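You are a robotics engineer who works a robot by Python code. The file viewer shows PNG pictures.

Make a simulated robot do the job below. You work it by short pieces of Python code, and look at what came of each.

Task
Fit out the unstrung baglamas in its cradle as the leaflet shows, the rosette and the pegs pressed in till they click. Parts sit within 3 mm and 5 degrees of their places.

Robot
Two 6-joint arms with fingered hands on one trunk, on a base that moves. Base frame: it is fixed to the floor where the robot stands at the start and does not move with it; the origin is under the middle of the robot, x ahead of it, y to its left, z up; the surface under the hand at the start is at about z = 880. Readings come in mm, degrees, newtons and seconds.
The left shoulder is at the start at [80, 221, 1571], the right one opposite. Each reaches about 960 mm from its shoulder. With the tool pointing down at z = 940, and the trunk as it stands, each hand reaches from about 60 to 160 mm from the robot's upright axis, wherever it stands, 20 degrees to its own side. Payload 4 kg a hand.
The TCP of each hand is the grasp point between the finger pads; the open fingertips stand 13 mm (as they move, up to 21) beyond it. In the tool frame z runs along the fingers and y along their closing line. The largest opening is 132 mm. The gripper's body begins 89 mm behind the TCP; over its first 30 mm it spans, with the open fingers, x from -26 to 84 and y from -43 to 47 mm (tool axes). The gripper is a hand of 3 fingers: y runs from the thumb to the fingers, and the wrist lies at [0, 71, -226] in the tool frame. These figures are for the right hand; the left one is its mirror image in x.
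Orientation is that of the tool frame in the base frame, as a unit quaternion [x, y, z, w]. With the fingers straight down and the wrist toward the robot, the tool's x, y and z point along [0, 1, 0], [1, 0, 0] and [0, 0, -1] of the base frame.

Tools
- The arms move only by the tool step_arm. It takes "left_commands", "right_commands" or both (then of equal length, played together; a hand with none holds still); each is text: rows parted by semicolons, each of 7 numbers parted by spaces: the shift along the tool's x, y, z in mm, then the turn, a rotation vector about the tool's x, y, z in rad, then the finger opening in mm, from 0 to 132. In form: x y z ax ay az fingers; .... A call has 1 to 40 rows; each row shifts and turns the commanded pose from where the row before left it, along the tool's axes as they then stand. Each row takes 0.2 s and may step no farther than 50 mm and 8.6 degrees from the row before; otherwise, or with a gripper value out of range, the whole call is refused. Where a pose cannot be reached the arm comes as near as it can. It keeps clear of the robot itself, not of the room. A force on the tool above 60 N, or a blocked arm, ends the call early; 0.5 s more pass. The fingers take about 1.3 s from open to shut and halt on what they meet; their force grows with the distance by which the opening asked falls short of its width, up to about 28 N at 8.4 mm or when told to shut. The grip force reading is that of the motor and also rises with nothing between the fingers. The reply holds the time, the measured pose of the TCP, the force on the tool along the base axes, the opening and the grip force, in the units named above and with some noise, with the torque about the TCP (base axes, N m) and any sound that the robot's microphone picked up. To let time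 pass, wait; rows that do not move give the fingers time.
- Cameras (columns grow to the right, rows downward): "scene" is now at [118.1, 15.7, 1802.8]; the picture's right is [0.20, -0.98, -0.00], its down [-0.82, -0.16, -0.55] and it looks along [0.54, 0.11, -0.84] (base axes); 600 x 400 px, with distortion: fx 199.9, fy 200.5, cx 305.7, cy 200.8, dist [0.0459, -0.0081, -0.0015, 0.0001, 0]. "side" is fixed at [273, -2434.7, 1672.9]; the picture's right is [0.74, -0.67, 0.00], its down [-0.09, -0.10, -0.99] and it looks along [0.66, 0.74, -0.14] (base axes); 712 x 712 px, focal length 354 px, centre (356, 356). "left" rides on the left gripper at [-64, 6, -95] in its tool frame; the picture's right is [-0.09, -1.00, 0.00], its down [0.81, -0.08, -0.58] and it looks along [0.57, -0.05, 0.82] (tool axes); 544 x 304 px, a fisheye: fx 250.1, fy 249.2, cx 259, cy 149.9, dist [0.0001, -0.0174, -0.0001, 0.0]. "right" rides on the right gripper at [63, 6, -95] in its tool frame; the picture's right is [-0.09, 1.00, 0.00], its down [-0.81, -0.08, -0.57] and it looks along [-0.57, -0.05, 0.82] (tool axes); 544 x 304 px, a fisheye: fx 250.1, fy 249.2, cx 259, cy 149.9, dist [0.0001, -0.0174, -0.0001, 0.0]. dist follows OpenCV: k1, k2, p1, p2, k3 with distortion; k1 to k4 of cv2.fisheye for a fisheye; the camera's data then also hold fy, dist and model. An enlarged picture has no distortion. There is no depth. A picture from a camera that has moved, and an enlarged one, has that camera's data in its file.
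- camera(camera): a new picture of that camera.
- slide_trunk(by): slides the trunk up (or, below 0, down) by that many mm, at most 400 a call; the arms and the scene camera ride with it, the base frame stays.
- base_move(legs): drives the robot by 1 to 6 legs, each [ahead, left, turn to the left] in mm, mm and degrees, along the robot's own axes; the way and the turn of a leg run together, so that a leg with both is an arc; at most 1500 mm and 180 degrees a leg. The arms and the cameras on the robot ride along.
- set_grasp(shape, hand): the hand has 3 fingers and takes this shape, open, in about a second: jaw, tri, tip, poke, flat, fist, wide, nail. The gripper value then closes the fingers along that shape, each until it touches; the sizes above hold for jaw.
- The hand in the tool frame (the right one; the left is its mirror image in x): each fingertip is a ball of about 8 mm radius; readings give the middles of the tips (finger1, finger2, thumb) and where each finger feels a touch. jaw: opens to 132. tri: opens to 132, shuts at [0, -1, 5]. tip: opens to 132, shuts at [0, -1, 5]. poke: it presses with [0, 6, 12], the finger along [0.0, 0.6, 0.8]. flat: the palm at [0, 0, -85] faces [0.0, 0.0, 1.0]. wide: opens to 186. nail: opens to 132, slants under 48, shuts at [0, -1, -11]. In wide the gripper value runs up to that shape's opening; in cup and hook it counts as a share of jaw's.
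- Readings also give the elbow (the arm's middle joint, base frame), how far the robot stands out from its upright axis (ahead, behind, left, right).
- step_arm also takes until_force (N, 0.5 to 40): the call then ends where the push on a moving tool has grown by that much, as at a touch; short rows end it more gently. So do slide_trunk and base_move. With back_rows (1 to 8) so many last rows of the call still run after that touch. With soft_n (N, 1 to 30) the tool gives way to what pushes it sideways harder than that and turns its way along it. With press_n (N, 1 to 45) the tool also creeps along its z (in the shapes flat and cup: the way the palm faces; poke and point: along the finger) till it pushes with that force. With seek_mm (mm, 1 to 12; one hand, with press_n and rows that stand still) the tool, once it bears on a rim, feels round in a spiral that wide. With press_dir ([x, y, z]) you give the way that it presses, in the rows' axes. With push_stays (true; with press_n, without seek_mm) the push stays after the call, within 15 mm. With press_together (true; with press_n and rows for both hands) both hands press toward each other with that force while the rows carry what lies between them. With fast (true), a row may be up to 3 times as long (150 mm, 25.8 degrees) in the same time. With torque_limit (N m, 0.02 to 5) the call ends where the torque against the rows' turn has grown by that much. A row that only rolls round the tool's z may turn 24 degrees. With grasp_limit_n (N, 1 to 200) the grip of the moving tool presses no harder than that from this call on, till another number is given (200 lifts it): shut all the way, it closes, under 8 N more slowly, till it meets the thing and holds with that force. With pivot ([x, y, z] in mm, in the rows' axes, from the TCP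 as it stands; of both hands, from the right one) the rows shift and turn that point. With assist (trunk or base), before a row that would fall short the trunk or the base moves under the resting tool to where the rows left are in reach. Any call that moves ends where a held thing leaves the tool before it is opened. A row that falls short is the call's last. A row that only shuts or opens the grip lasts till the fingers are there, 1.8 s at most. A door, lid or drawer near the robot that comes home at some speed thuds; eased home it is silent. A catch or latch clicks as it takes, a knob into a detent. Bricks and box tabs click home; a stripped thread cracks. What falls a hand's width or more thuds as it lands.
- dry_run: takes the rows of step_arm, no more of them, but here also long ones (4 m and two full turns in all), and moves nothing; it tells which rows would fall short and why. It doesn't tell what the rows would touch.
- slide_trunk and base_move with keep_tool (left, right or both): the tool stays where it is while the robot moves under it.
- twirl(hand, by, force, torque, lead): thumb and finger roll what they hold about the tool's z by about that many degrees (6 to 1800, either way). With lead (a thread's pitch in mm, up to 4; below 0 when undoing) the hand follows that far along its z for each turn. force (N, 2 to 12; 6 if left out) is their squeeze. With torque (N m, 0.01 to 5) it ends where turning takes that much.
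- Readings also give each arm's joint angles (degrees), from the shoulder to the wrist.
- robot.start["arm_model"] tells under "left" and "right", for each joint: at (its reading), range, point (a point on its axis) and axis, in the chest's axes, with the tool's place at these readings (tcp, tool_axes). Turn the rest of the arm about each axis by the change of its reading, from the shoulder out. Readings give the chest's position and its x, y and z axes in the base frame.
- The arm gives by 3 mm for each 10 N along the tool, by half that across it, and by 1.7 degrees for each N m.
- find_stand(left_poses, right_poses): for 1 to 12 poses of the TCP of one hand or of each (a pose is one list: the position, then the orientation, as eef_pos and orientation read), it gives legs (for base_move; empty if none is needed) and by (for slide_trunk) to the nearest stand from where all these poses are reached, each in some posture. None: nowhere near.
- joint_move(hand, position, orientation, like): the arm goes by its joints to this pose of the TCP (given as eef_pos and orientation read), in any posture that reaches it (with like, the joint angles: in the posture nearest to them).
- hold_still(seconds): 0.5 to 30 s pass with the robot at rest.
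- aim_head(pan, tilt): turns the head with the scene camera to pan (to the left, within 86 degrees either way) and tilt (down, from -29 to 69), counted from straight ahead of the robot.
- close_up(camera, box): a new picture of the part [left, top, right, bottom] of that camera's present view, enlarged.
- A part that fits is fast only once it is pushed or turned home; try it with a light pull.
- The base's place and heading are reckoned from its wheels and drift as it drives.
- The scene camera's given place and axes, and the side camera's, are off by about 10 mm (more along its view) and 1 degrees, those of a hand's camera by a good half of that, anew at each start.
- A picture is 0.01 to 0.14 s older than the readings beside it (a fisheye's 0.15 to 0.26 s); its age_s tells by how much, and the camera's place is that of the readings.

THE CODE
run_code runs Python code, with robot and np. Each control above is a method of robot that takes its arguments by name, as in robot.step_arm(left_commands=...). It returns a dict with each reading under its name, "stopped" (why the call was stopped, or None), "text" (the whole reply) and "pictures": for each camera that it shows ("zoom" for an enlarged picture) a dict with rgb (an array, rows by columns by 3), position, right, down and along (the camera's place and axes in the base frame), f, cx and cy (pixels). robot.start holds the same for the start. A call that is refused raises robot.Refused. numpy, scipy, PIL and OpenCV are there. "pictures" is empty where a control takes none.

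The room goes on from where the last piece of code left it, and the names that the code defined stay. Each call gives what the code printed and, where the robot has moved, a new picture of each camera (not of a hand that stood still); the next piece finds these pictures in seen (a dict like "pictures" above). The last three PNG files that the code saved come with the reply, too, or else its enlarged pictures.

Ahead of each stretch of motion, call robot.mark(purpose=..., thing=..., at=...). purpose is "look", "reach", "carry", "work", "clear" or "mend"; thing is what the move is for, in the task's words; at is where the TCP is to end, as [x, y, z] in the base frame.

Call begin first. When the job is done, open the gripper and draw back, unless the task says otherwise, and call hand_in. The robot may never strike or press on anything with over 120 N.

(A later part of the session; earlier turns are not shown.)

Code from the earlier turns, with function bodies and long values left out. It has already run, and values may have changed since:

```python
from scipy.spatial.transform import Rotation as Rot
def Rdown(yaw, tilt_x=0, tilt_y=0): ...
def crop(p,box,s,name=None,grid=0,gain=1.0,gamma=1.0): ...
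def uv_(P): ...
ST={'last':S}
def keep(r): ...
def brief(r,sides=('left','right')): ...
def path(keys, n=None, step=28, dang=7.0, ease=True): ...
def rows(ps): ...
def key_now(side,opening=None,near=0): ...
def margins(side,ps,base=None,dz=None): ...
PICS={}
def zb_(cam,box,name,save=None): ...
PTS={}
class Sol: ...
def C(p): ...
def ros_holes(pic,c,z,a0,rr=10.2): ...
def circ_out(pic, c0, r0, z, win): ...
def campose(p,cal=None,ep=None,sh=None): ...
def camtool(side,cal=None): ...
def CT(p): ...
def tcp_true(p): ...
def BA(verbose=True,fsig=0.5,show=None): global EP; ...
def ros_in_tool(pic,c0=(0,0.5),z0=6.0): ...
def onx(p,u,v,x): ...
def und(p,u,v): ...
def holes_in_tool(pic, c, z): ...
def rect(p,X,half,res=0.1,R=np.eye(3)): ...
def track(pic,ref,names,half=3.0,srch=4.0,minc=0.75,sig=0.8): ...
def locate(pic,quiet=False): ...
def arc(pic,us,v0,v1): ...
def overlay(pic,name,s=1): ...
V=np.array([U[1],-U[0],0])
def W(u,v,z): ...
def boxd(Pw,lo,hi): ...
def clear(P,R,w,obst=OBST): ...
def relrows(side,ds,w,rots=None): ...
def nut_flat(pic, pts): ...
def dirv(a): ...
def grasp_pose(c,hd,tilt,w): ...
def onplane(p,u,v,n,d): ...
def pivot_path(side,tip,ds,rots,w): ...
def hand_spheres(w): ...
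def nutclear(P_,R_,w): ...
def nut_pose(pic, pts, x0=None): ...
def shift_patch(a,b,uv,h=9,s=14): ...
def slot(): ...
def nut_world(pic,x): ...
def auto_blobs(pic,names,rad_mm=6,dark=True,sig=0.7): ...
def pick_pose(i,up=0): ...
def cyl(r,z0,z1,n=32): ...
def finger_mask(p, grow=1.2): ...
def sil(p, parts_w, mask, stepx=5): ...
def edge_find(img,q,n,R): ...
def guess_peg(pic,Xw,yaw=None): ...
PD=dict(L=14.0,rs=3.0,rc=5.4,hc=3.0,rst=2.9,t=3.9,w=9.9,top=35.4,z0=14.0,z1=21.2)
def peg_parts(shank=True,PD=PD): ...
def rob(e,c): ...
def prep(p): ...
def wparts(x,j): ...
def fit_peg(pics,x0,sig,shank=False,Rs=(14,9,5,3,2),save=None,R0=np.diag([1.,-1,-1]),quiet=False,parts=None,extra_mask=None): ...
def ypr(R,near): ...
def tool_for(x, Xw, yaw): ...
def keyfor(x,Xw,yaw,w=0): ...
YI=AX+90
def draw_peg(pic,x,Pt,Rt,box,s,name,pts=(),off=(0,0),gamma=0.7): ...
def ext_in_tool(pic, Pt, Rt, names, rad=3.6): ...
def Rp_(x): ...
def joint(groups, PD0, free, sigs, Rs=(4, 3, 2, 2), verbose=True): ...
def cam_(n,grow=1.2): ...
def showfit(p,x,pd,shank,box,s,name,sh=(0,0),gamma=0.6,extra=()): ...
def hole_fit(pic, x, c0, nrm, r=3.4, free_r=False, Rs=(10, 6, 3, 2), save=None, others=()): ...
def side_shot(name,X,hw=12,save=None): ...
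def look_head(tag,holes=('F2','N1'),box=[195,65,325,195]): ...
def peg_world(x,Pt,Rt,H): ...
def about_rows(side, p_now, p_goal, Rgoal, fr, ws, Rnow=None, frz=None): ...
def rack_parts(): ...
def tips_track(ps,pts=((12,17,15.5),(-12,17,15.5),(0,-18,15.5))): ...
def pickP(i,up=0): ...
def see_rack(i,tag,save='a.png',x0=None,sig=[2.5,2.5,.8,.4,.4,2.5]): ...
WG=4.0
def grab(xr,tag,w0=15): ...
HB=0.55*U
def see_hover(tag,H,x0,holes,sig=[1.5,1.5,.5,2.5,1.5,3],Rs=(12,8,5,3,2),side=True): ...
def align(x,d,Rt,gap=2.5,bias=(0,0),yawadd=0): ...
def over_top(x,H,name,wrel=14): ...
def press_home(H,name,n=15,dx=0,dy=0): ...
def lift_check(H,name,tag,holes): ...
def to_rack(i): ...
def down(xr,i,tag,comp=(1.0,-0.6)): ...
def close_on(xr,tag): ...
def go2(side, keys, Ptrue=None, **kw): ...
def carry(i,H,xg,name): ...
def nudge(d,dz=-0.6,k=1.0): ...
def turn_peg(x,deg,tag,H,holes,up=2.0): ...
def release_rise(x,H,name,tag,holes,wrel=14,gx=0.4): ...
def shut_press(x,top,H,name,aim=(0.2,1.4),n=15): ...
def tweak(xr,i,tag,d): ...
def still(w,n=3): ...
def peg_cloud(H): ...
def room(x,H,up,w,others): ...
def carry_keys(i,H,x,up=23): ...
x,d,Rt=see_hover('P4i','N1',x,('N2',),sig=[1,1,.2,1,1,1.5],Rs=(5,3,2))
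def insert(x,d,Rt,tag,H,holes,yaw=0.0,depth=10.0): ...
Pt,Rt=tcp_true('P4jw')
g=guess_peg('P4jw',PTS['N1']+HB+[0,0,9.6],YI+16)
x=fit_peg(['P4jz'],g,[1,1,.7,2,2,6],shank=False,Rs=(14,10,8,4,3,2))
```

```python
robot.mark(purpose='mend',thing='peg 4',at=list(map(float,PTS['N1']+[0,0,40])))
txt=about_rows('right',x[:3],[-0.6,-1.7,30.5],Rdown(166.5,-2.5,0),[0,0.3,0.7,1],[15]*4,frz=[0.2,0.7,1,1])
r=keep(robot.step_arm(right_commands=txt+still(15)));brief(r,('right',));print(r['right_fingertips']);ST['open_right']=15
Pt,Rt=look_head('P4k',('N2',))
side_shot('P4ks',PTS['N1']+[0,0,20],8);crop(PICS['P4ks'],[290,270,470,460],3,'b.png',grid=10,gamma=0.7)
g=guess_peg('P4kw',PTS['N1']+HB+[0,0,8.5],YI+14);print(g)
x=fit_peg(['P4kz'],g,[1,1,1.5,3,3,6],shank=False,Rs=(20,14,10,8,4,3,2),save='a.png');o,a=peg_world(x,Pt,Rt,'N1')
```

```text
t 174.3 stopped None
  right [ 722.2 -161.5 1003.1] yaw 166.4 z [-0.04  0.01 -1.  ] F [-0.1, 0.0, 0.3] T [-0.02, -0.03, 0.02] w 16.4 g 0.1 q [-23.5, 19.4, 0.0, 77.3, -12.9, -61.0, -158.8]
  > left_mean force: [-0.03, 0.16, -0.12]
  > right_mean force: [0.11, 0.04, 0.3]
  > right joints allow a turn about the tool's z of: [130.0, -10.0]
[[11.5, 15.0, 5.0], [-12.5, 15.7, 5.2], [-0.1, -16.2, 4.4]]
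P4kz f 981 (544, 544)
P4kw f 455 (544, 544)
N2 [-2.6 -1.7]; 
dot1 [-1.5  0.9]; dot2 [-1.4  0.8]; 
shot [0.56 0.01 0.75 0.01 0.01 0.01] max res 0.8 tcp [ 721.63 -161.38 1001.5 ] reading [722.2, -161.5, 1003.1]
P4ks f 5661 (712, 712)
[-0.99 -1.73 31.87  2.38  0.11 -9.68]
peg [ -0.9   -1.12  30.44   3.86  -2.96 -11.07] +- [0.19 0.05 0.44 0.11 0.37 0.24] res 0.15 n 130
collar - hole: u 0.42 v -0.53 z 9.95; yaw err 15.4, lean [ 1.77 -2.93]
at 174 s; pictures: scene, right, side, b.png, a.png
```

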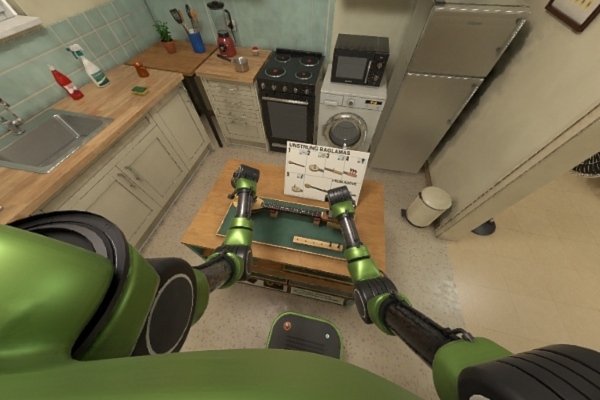

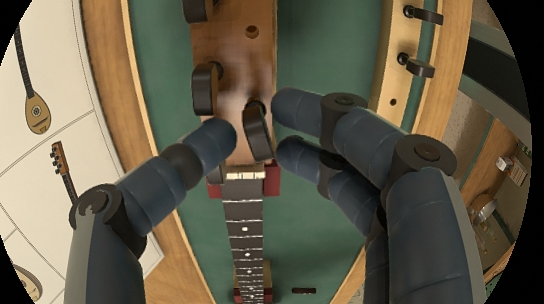

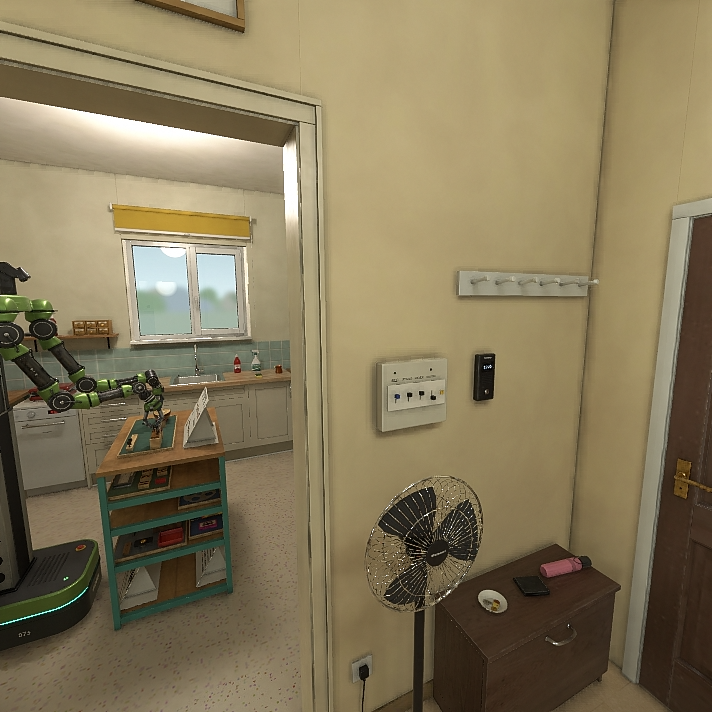

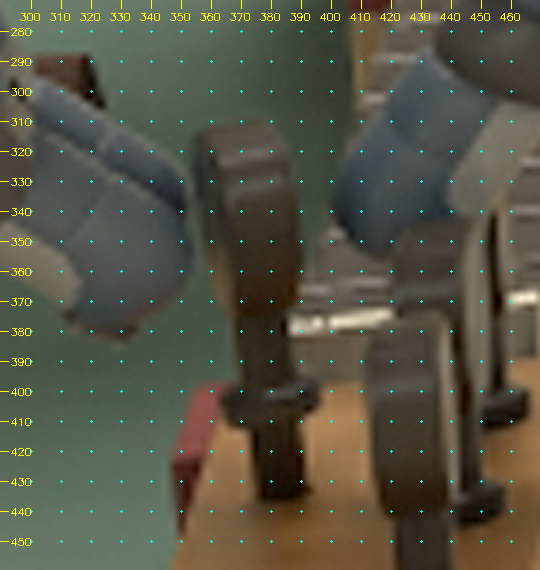

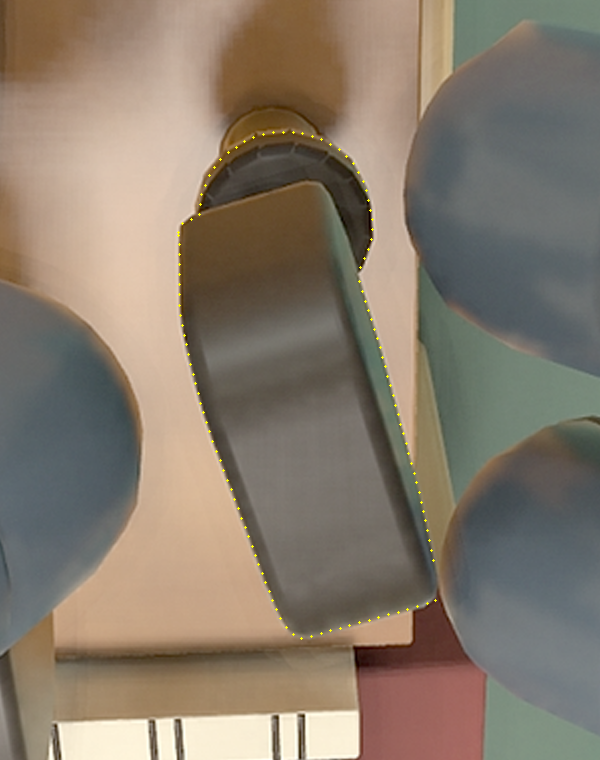

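```python
r=keep(robot.step_arm(right_commands='1.6 0.7 0 0 0 0 15; 0 0 0 0 0 0 11; 0 0 0 0 0 0 %g'%WG+still(WG),grasp_limit_n=9));brief(r,('right',));print(r['right_fingertips']);ST['open_right']=WG
Pt,Rt=look_head('P4l',('N2',))
best=[]
for z0 in (-9,0):
    xx=fit_peg(['P4lz'],x+[-1.6,-0.7,0,0,0,z0-x[5]],[1.2,1.2,.7,2,2,6],shank=False,Rs=(20,14,10,8,4,3,2));peg_world(xx,Pt,Rt,'N1');best.append(xx)
    showfit(CT('P4lz'),xx,PD,False,[140,110,420,500],2,'a%d.png'%z0)
```

```text
t 176.4 stopped None
  right [ 723.9 -163.2 1002.1] yaw 166.5 z [-0.04  0.01 -1.  ] F [0.7, 0.5, 0.4] T [0.0, -0.01, 0.01] w 10.3 g 7.7 q [-23.3, 19.4, 0.0, 77.2, -12.8, -60.9, -158.9]
  > left_mean force: [-0.18, -0.04, 0.05]
  > right_mean force: [0.13, 0.21, 0.31]
  > right_touch: [[10.7, 3.3, 4.1], [-8.5, 5.4, 3.8], [1.2, -4.3, 2.3]]
  > right joints allow a turn about the tool's z of: [130.0, -10.0]
[[11.6, 10.3, 4.2], [-12.0, 11.1, 4.3], [0.0, -10.6, 3.1]]
P4lz f 981 (544, 544)
P4lw f 455 (544, 544)
N2 [-6.6 -3.4]; 
dot1 [-2.8  0.5]; dot2 [-2.3  0.5]; 
shot [ 1.39  0.28  1.03  0.   -0.02  0.09] max res 1.5 tcp [ 721.91 -162.32 1000.73] reading [723.9, -163.2, 1002.1]
peg [-1.84 -1.24 29.77  2.07 -3.32 -7.02] +- [0.19 0.08 0.43 0.21 0.39 0.41] res 0.23 n 60
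collar - hole: u 0.60 v 0.09 z 9.85; yaw err 11.3, lean [-0.09 -3.45]
peg [-2.54 -2.63 30.14  5.04 -3.79 -2.25] +- [0.29 0.13 0.64 0.21 0.57 0.63] res 0.43 n 61
collar - hole: u 1.41 v 1.41 z 9.42; yaw err 6.6, lean [ 2.76 -3.76]
at 176 s; pictures: scene, right, side, a-9.png, a0.png
```

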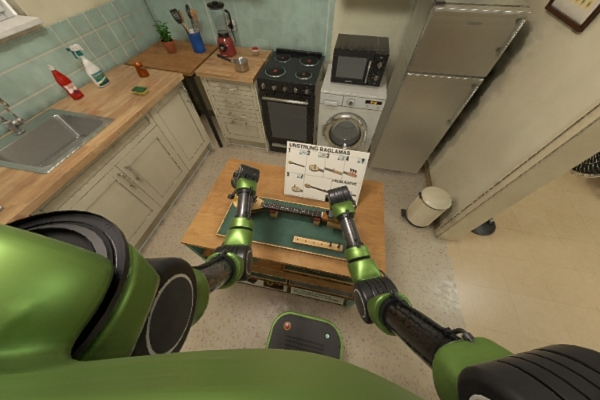

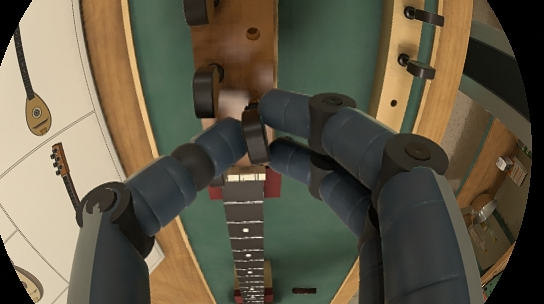

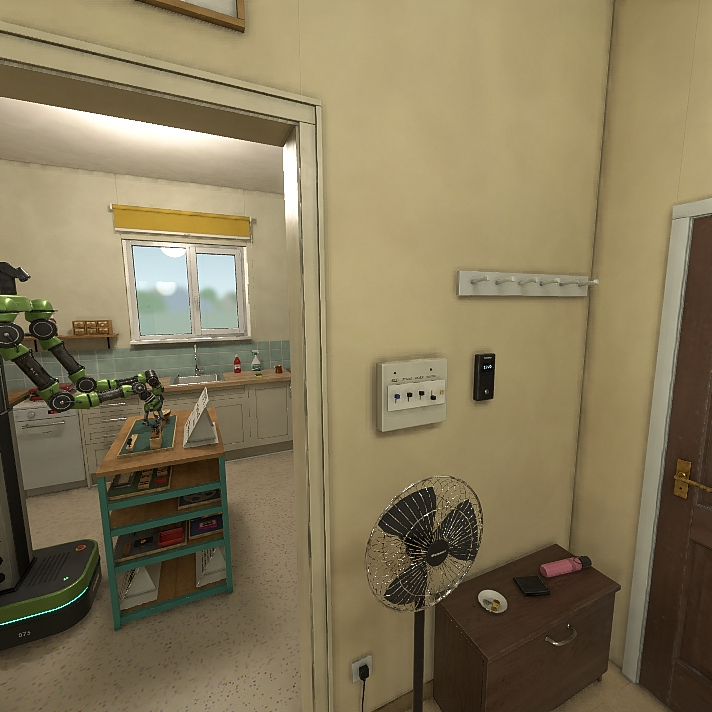

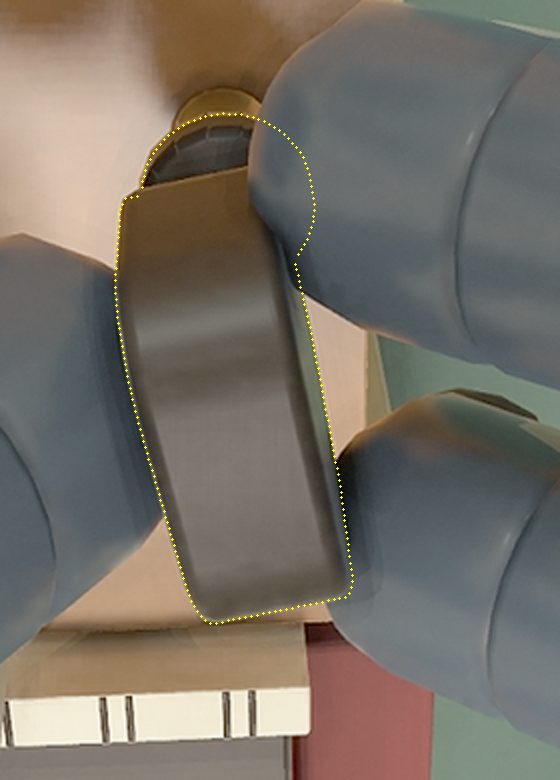

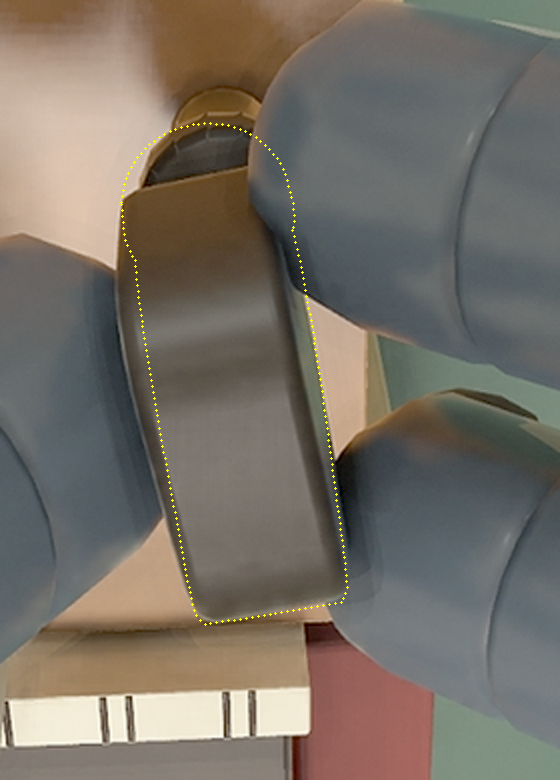

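```python
x=best[0]
def straighten(x,Rt,yawadd=0,depth=13,dz=0,n=3):
    c=x[:3]+Rp_(x)@[0,0,-depth];Rg=Rdown(YI+yawadd)@Rot.from_rotvec(x[3:],degrees=True).as_matrix().T;rv=Rot.from_matrix(Rg@Rt.T).as_rotvec();ps=[(np.zeros(3),Rt,WG)]
    for f in (0.3,0.75,1.0):
        R=Rot.from_rotvec(rv*f).as_matrix()@Rt;ps.append((Rt@c+[0,0,dz*f]-R@c,R,WG))
    r=keep(robot.step_arm(right_commands=rows(ps)+still(WG)));brief(r,('right',));print(r['right_fingertips']);return r
r=straighten(x,Rt,yawadd=-0.8)
Pt,Rt=look_head('P4m',('N2',))
x=fit_peg(['P4mz'],x,[.8,.8,.4,1.5,1.5,4],shank=False,Rs=(12,8,4,3,2),save='a.png');o,a=peg_world(x,Pt,Rt,'N1')
side_shot('P4ms',PTS['N1']+[0,0,20],8);crop(PICS['P4ms'],[290,270,470,460],3,'b.png',grid=10,gamma=0.7);
```

```text
t 177.7 stopped None
  right [ 721.2 -161.9 1001.3] yaw 154.3 z [-0.05 -0.04 -1.  ] F [0.1, 0.8, 0.3] T [0.01, 0.01, 0.02] w 9.1 g 8.7 q [-26.2, 21.1, 0.0, 74.6, -24.6, -65.6, -143.5]
  > left_mean force: [0.1, -0.23, -0.25]
  > right_mean force: [0.12, 0.44, 1.23]
  > right_touch: [[10.7, 3.0, 4.4], [-8.6, 4.7, 5.0], [1.1, -3.7, 2.7]]
  > right joints allow a turn about the tool's z of: [100.0, -20.0]
[[12.0, 9.4, 4.2], [-11.9, 11.2, 5.3], [-0.1, -9.6, 3.0]]
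P4mz f 981 (544, 544)
P4mw f 455 (544, 544)
N2 [ 0.9 -3.4]; 
dot1 [-1.1 -0.1]; 
shot [-0.14  0.44  0.68  0.    0.05 -0.1 ] max res 1.3 tcp [ 721.45 -160.83 1000.87] reading [721.2, -161.9, 1001.3]
peg [-2.27 -1.78 29.58  3.13 -4.66 -7.59] +- [0.16 0.09 0.31 0.23 0.33 0.42] res 0.2 n 55
collar - hole: u 0.49 v 0.25 z 10.08; yaw err -0.0, lean [ 1.25 -1.38]
P4ms f 5661 (712, 712)
at 178 s; pictures: scene, right, side, a.png, b.png
```

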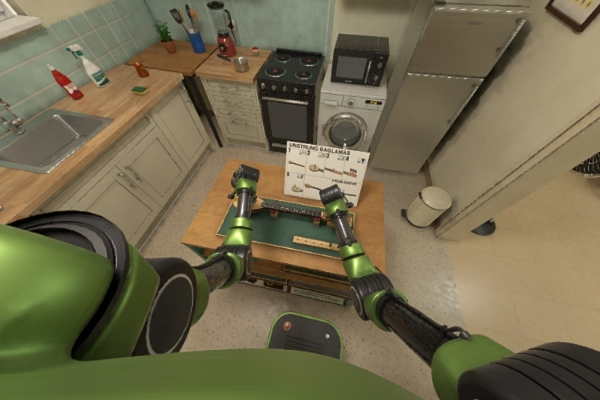

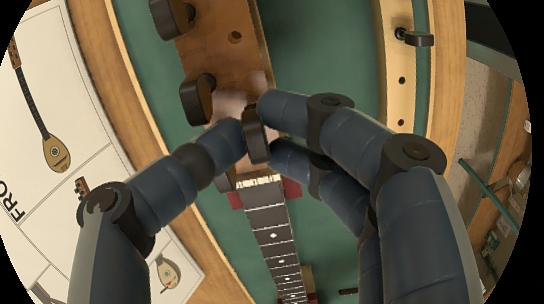

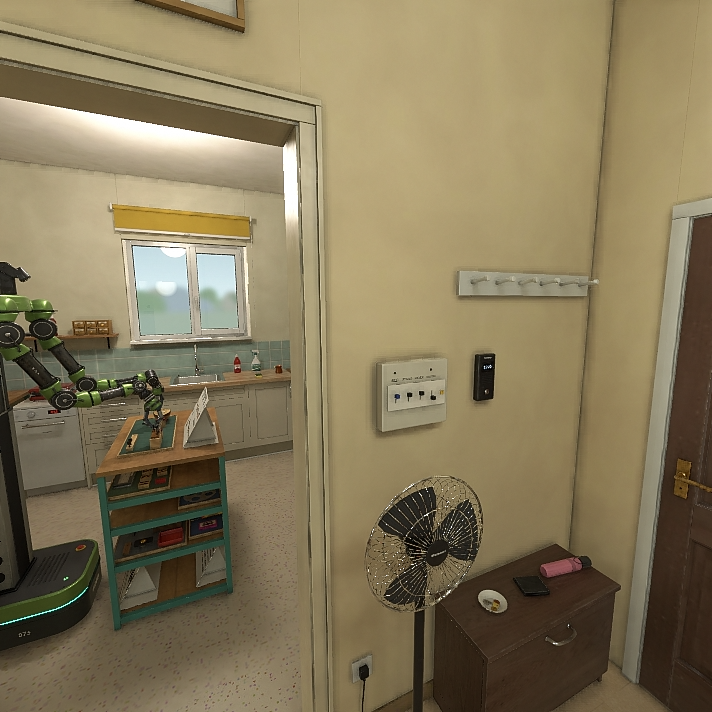

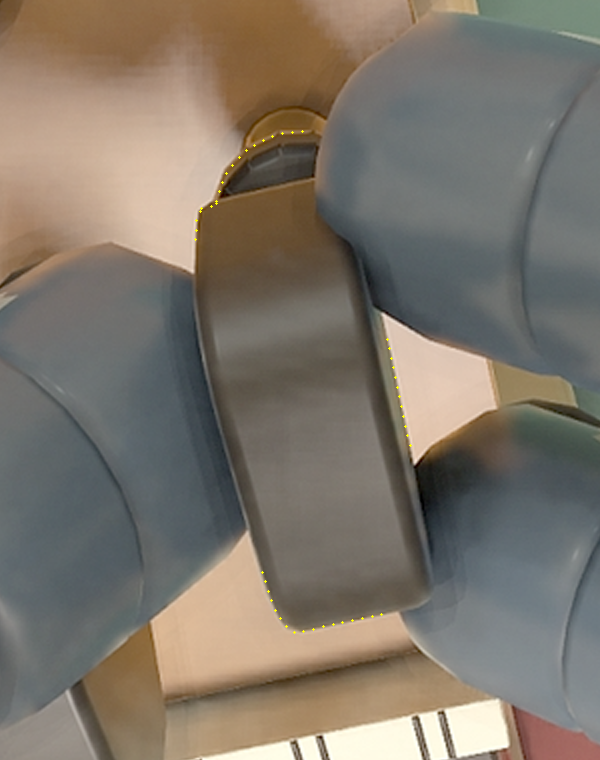

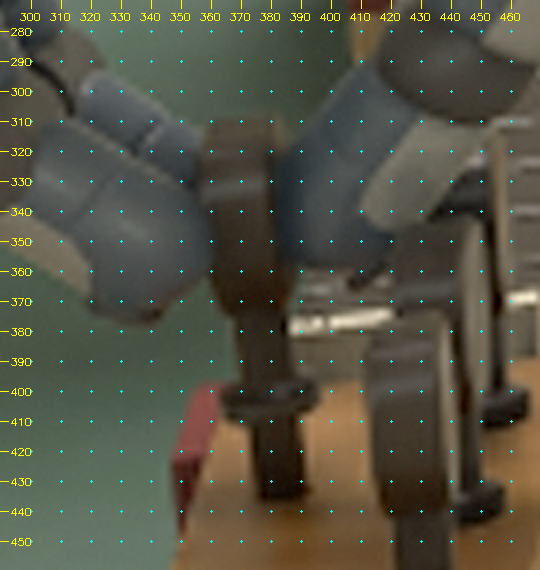

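```python
x,top=release_rise(x,'N1','peg 4','P4n',('N2',),wrel=13,gx=0.0)
```

```text
t 179.3 stopped None
  right [ 724.3 -161.4 1024.6] yaw 162.0 z [-0.01 -0.01 -1.  ] F [0.4, -0.1, 0.0] T [0.01, 0.03, -0.03] w 12.6 g 0.1 q [-24.6, 18.8, 0.0, 81.4, -17.3, -63.9, -153.5]
  > left_mean force: [0.28, 0.08, -0.12]
  > right_mean force: [-0.46, 0.33, -0.05]
  > right joints allow a turn about the tool's z of: [110.0, -10.0]
P4nz f 958 (544, 544)
P4nw f 455 (544, 544)
N2 [-1.  -2.3]; 
dot1 [-1.6 -0.6]; dot2 [-1.4 -0.5]; 
shot [ 0.31  0.36  0.4  -0.01  0.05 -0.06] max res 0.6 tcp [ 723.47 -160.35 1023.49] reading [724.3, -161.4, 1024.6]
peg [-1.04  1.03 54.54  0.54 -2.38  0.2 ] +- [0.26 0.08 0.7  0.17 0.43 0.35] res 0.27 n 92
collar - hole: u 1.78 v -0.10 z 7.86; yaw err -0.1, lean [ 0.37 -1.97]
top in tool [ 0.44  1.37 18.97]
at 179 s; pictures: scene, right, side, a.png
```

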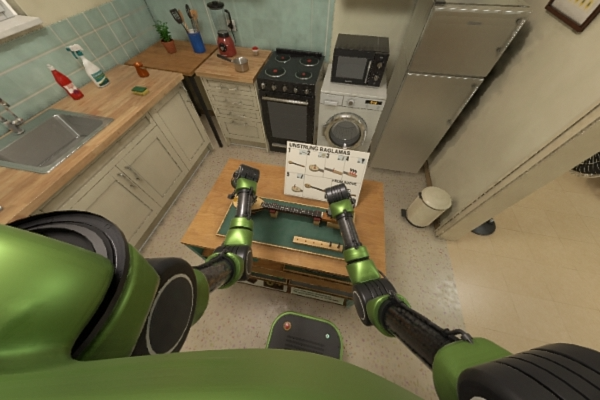

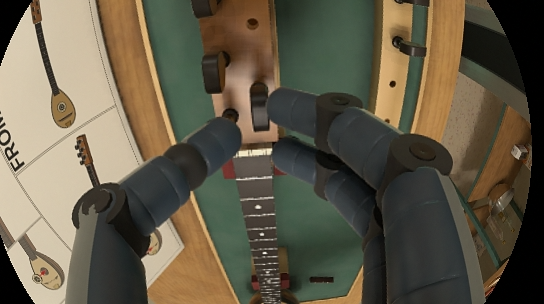

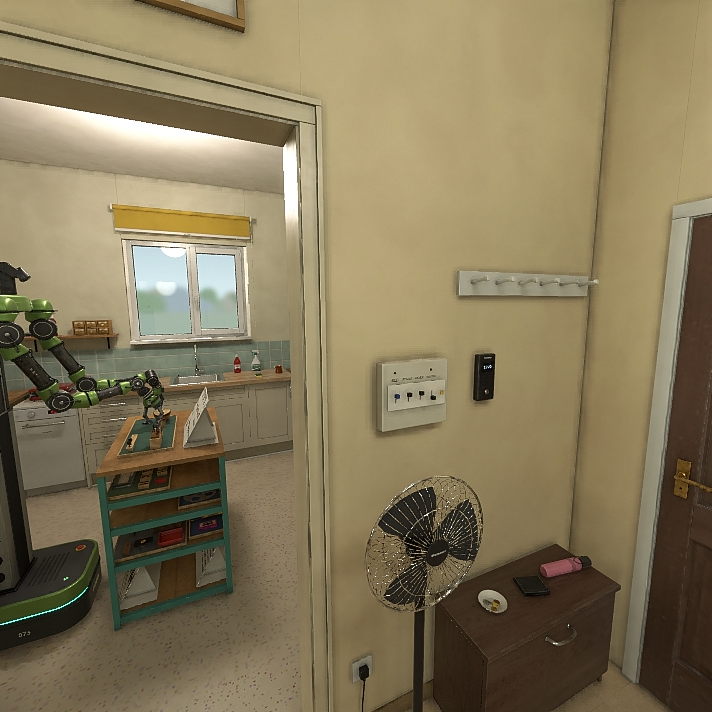

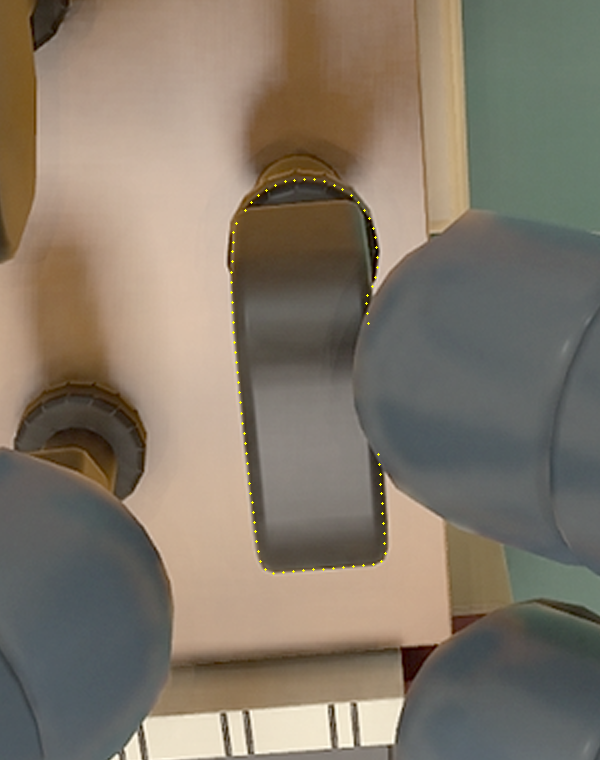

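```python
Pt,Rt=tcp_true('P4nw')
x=fit_peg(['P4nz'],guess_peg('P4nw',PTS['N1']+HB+[0,0,10],YI),[1,1,.5,2,2,4],shank=False,Rs=(6,4,3,2));peg_world(x,Pt,Rt,'N1');top=x[:3]+Rp_(x)@[0,0,PD['top']];print(top)
def shut_press(x,top,H,name,aim=(0.2,1.0),n=15,nrows=10):
    m=(top+x[:3])/2;dx,dy=m[0]-aim[0],m[1]-aim[1];print('shift',dx,dy)
    robot.mark(purpose='work',thing=name,at=list(map(float,PTS[H]+[0,0,47])))
    r=keep(robot.step_arm(right_commands='%.2f %.2f 0 0 0 0 0'%(dx,dy)+still(0,3)));ST['open_right']=0;print(r['right_fingertips'],r['right_gripper_width'],r['right_grip_force'])
    side_shot('tmp',PTS[H]+[0,0,20],8);crop(PICS['tmp'],[290,230,470,450],3,'c.png',grid=10,gamma=0.7)
    r=keep(robot.step_arm(right_commands='; '.join(['0 %.2f 0 0 0 0 0'%y for y in (0,0,0,.2,.3,.3,.2)+(0,)*(nrows-7)]),press_n=n));brief(r,('right',));print(r['right_fingertips'])
    side_shot('tmp',PTS[H]+[0,0,20],8);crop(PICS['tmp'],[290,230,470,450],3,'b.png',grid=10,gamma=0.7);return r
r=shut_press(x,top,'N1','peg 4',nrows=11)
if 'snap' in r['text']: x,o,a=lift_check('N1','peg 4','P4o',('N2',))
```

```text
peg [ 0.33  0.99 52.18  0.88 -2.52  0.56] +- [0.16 0.07 0.41 0.13 0.3  0.31] res 0.2 n 91
collar - hole: u 0.43 v -0.05 z 10.24; yaw err -0.5, lean [ 0.71 -2.11]
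[ 1.89  1.55 16.61]
shift 0.9112192588890697 0.2695351003842328
[[11.9, 0.8, 2.2], [-12.2, 0.7, 3.1], [-0.2, 0.2, -0.1]] 0.4 27.6
tmp f 5661 (712, 712)
t 183.2 stopped None
  right [ 724.9 -160.4 1007.3] yaw 162.0 z [ 0.01 -0.01 -1.  ] F [1.6, 0.4, 13.9] T [0.01, 0.0, -0.02] w 0.4 g 28.1 q [-24.5, 18.7, 0.0, 78.5, -17.8, -60.6, -152.4]
  > left_mean force: [-0.09, -0.08, 0.31]
  > right_mean force: [1.06, 0.2, 11.4]
  > right joints allow a turn about the tool's z of: [140.0, -10.0]
  > heard: snap
[[12.4, -0.2, 1.9], [-12.2, -0.5, 2.6], [-0.3, 1.1, -1.0]]
tmp f 5661 (712, 712)
t 184.6 stopped None
  right [ 722.6 -160.8 1017.6] yaw 162.0 z [-0.   -0.01 -1.  ] F [-0.5, -0.7, 1.0] T [0.0, 0.01, -0.03] w 15.1 g 0.0 q [-24.5, 18.4, 0.0, 81.1, -17.3, -63.2, -153.4]
  > left_mean force: [-0.17, -0.02, 0.07]
  > right_mean force: [-0.1, -0.01, -0.15]
  > right joints allow a turn about the tool's z of: [120.0, -10.0]
P4oz f 958 (544, 544)
P4ow f 455 (544, 544)
N2 [-0.3 -0.5]; 
dot1 [-1.  -0.2]; dot2 [-0.8 -0.3]; 
shot [ 0.12  0.11  0.02 -0.    0.04 -0.05] max res 0.5 tcp [ 721.58 -161.69 1018.05] reading [722.6, -160.8, 1017.6]
peg [-1.97 -0.43 57.09  0.55 -0.79 -3.22] +- [0.22 0.07 0.56 0.16 0.39 0.28] res 0.13 n 105
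collar - hole: u 0.74 v -0.01 z -0.14; yaw err 3.3, lean [ 0.39 -0.28]
at 185 s; pictures: scene, right, side, c.png, b.png, a.png
```

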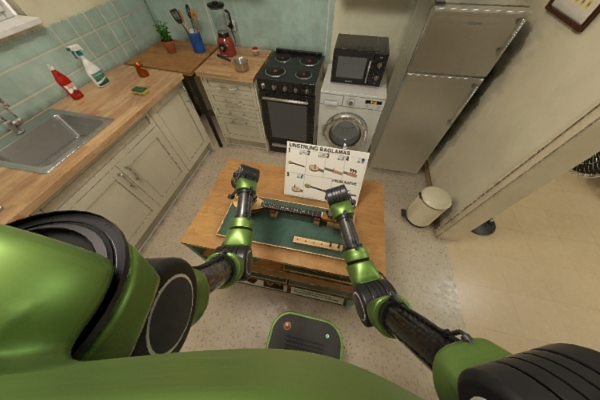

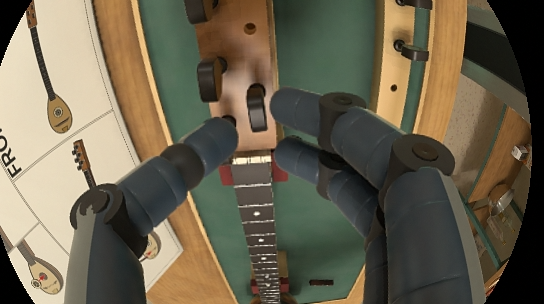

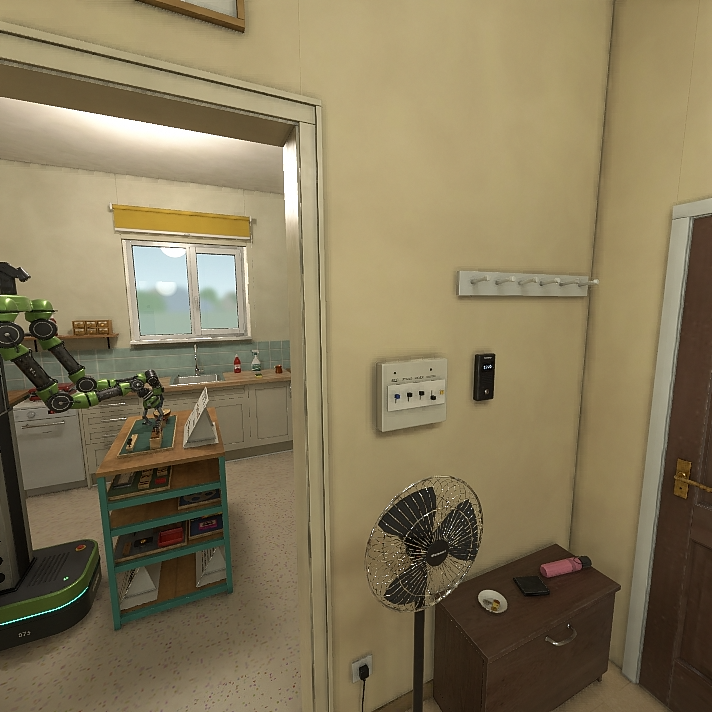

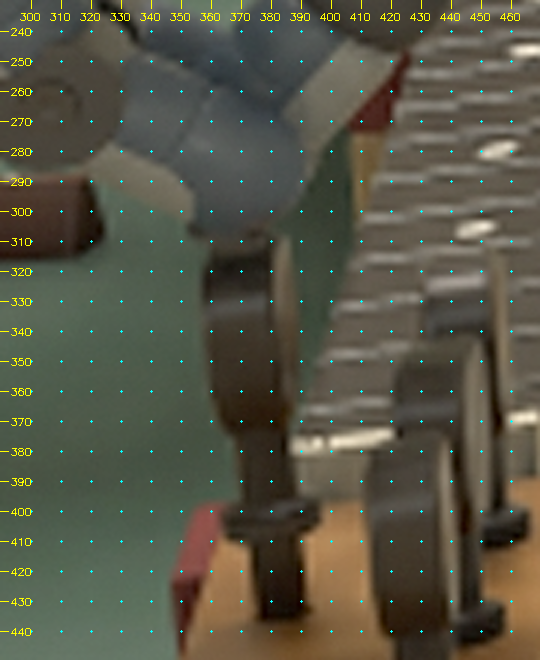

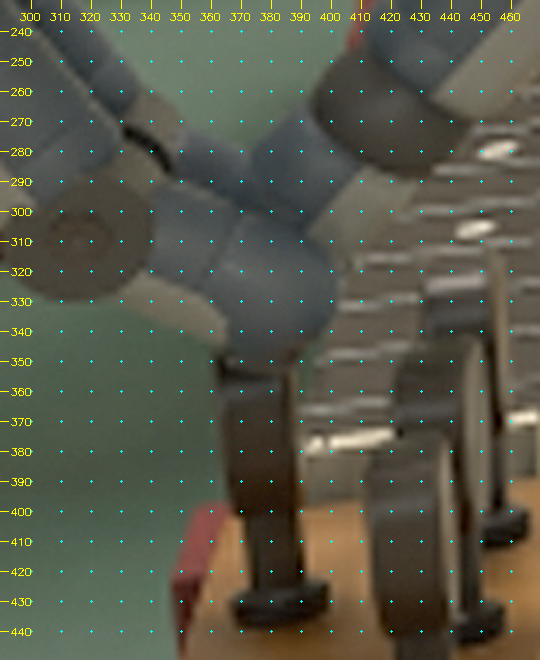

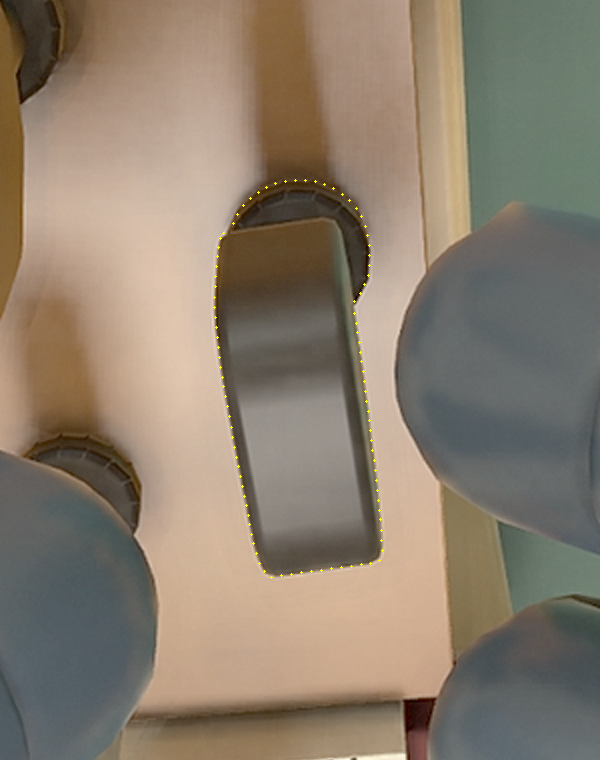

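```python
GRIP=np.array([-1.0,-1.7,32.3])
Ptrue=tcp_true('P4ow')[0]
keys=to_rack(4);u0,v0=uv_(Ptrue)[:2];keys[0]=(W(u0-3,v0-38,1021),*keys[0][1:])
ps=path([key_now('right',15,near=160)]+keys);m=margins('right',ps);print(m);tips_track(ps)
```

```text
(array([19., 23., 27., 32., 37., 39., 36., 32., 28., 25., 21., 18., 14., 12.,  8.,  6.,  5.,  6.,  7.]), array([ -32.,   15.,    0.,   75.,  -33., -108.,  -64.]))
162 [(57, 720, 1002), (81, 720, 1002), (69, 755, 1002)]
159 [(58, 713, 1004), (82, 714, 1003), (67, 749, 1003)]
155 [(58, 705, 1005), (82, 708, 1005), (66, 741, 1004)]
150 [(59, 696, 1005), (82, 701, 1005), (64, 733, 1005)]
145 [(60, 687, 1006), (83, 694, 1006), (61, 724, 1005)]
140 [(60, 678, 1006), (83, 687, 1006), (58, 715, 1005)]
134 [(61, 669, 1005), (82, 680, 1005), (55, 705, 1004)]
127 [(62, 660, 1002), (82, 674, 1002), (52, 696, 1001)]
121 [(63, 652, 998), (81, 668, 998), (49, 686, 997)]
114 [(64, 644, 993), (80, 662, 993), (46, 676, 992)]
107 [(65, 637, 987), (78, 656, 987), (43, 667, 985)]
100 [(66, 630, 980), (77, 651, 980), (40, 657, 979)]
94 [(66, 624, 974), (75, 646, 974), (38, 648, 973)]
88 [(67, 618, 968), (73, 641, 968), (37, 639, 967)]
82 [(67, 611, 963), (71, 634, 963), (35, 628, 961)]
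77 [(68, 605, 957), (70, 629, 957), (34, 619, 955)]
73 [(68, 602, 951), (69, 626, 951), (34, 615, 949)]
72 [(68, 602, 943), (69, 626, 943), (33, 615, 942)]
72 [(68, 602, 936), (68, 626, 936), (33, 614, 934)]
at 185 s; pictures: none, as the robot has not moved
```

```python
robot.mark(purpose='reach',thing='peg 5',at=list(map(float,pickP(4))))
keys[0]=(keys[0][0]+[0,0,3],*keys[0][1:])
r=go2('right',keys,Ptrue,opening0=15,extra=still(15))
xr=see_rack(4,'P5a')
assert abs(xr[0])<5 and abs(xr[1]+2)<4 and 37<xr[2]<46
xr=down(xr,4,'P5b',comp=(0.0,0.0))
```

```text
t 188.9 stopped None
  right [ 601.1 -140.   951. ] yaw 72.2 z [ 0.01  0.05 -1.  ] F [0.2, -0.8, 0.5] T [0.02, 0.01, -0.01] w 15.1 g 0.0 q [-31.8, 14.3, 0.0, 76.1, -33.2, -108.5, -64.4]
  > left_mean force: [-0.13, 0.36, 0.15]
  > right_mean force: [0.31, 0.08, -0.23]
  > right joints allow a turn about the tool's z of: [10.0, -100.0]
  rows 18 min margin 5.0 err [-0.24 -0.26  0.88] tips [[12.2, 14.8, 4.7], [-12.7, 16.0, 5.0], [0.1, -16.6, 4.6]]
P5a f 1067 (544, 544)
guess [-1.54 -2.98 40.95  2.71 -0.04  0.11]
peg [-2.16 -2.96 41.94  2.67  0.11 -0.19] +- [0.13 0.05 0.3  0.09 0.26 0.23] res 0.17 n 130
  peg - map [ 0.07  0.62 -0.99]
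t 190.0 stopped None
  right [ 603.  -139.7  942. ] yaw 72.2 z [ 0.01  0.04 -1.  ] F [0.2, 0.3, -0.2] T [-0.01, 0.01, -0.01] w 15.1 g 0.2 q [-31.8, 14.8, 0.0, 73.8, -32.9, -107.0, -63.4]
  > left_mean force: [0.07, -0.04, 0.29]
  > right_mean force: [0.25, -0.37, -0.19]
  > right joints allow a turn about the tool's z of: [20.0, -100.0]
P5b f 1067 (544, 544)
guess [-1.   -1.7  32.3   2.67  0.11 -0.19]
peg [-0.15 -2.89 32.2   2.64  0.22 -0.13] +- [0.11 0.05 0.22 0.09 0.22 0.19] res 0.19 n 141
  peg - map [0.54 0.62 0.27]
at 190 s; pictures: scene, right, side, a.png
```

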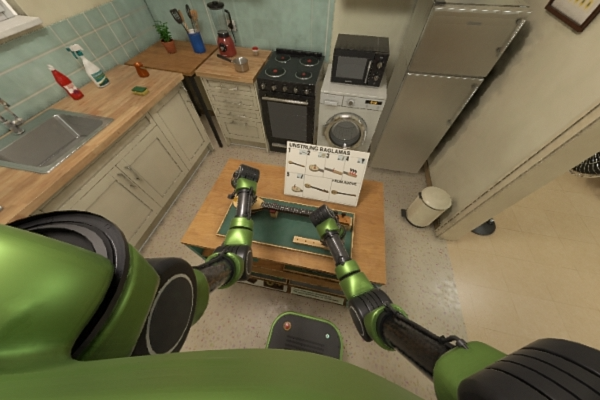

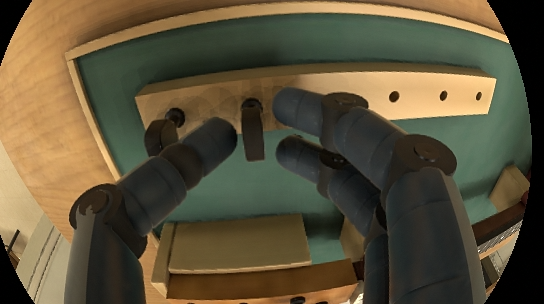

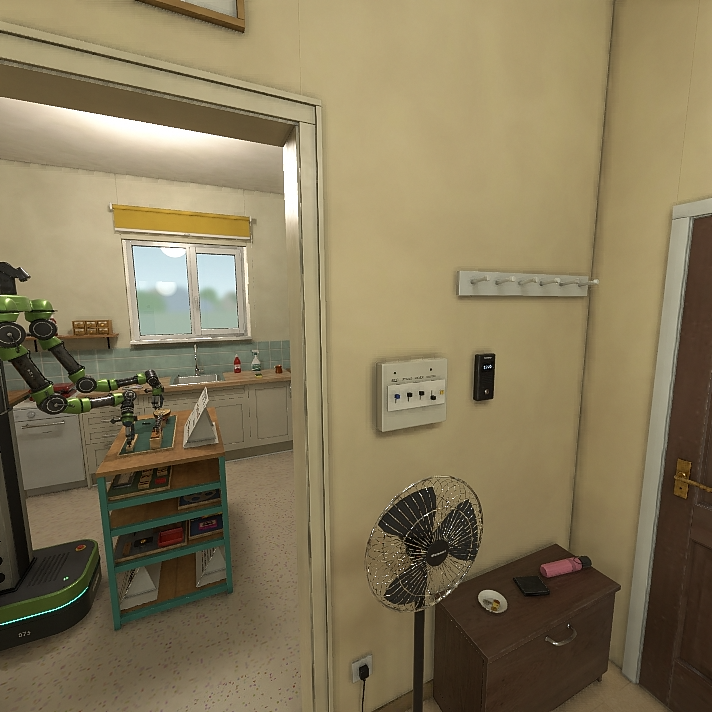

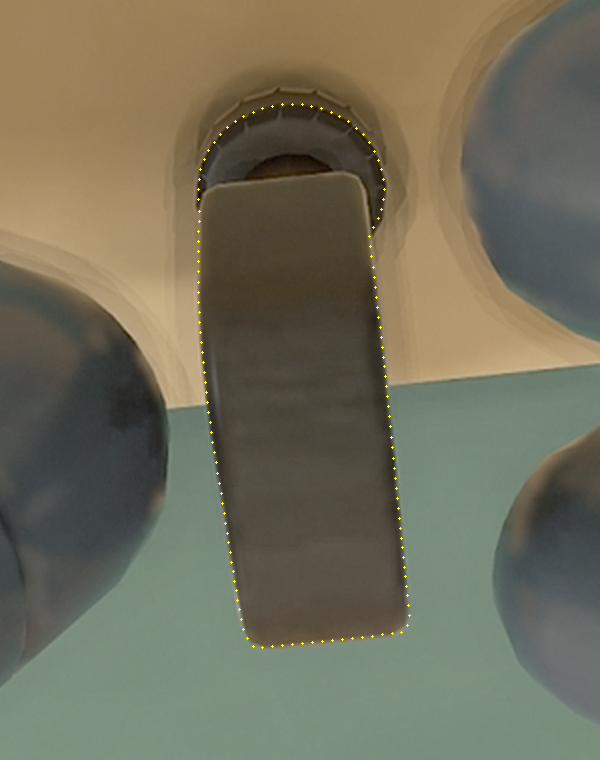

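```python
def close_on(xr,tag,d):
    pre='%.2f %.2f %.2f 0 0 0 15; '%tuple(d) if np.abs(d).max()>0 else ''
    r=keep(robot.step_arm(right_commands=pre+'0 0 0 0 0 0 10; 0 0 0 0 0 0 %g'%WG+still(WG),grasp_limit_n=8));brief(r,('right',));print(r['right_fingertips']);ST['open_right']=WG
    zb_('right',[200,65,320,185],tag)
    x=fit_peg([tag],np.r_[xr[:3]-d,xr[3:]],[1.5,1.5,.6,1.5,1,5],Rs=(14,9,5,3,2),parts=rack_parts())
    showfit(CT(tag),x,PD,False,[140,90,420,480],2,'a.png');return x
xg=close_on(xr,'P5c',np.array([0.4,-0.8,0]))
```

```text
t 191.9 stopped None
  right [ 601.2 -141.3  940.2] yaw 72.2 z [ 0.01  0.04 -1.  ] F [1.0, -0.2, 1.0] T [0.01, 0.01, -0.03] w 9.2 g 7.7 q [-31.7, 14.6, 0.0, 74.2, -32.9, -107.1, -63.6]
  > left_mean force: [-0.23, 0.11, 0.11]
  > right_mean force: [-0.13, 0.0, 0.08]
  > right_touch: [[7.3, 4.6, 3.4], [-11.3, 2.7, 3.6], [-1.0, -4.0, 2.4]]
  > right joints allow a turn about the tool's z of: [20.0, -100.0]
[[11.1, 11.2, 4.3], [-12.0, 9.0, 4.0], [0.6, -11.1, 2.5]]
P5c f 1067 (544, 544)
peg [ 0.16 -2.26 31.44  3.3   2.45  5.94] +- [0.2  0.09 0.49 0.16 0.5  0.36] res 0.29 n 66
at 192 s; pictures: scene, right, side, a.png
```

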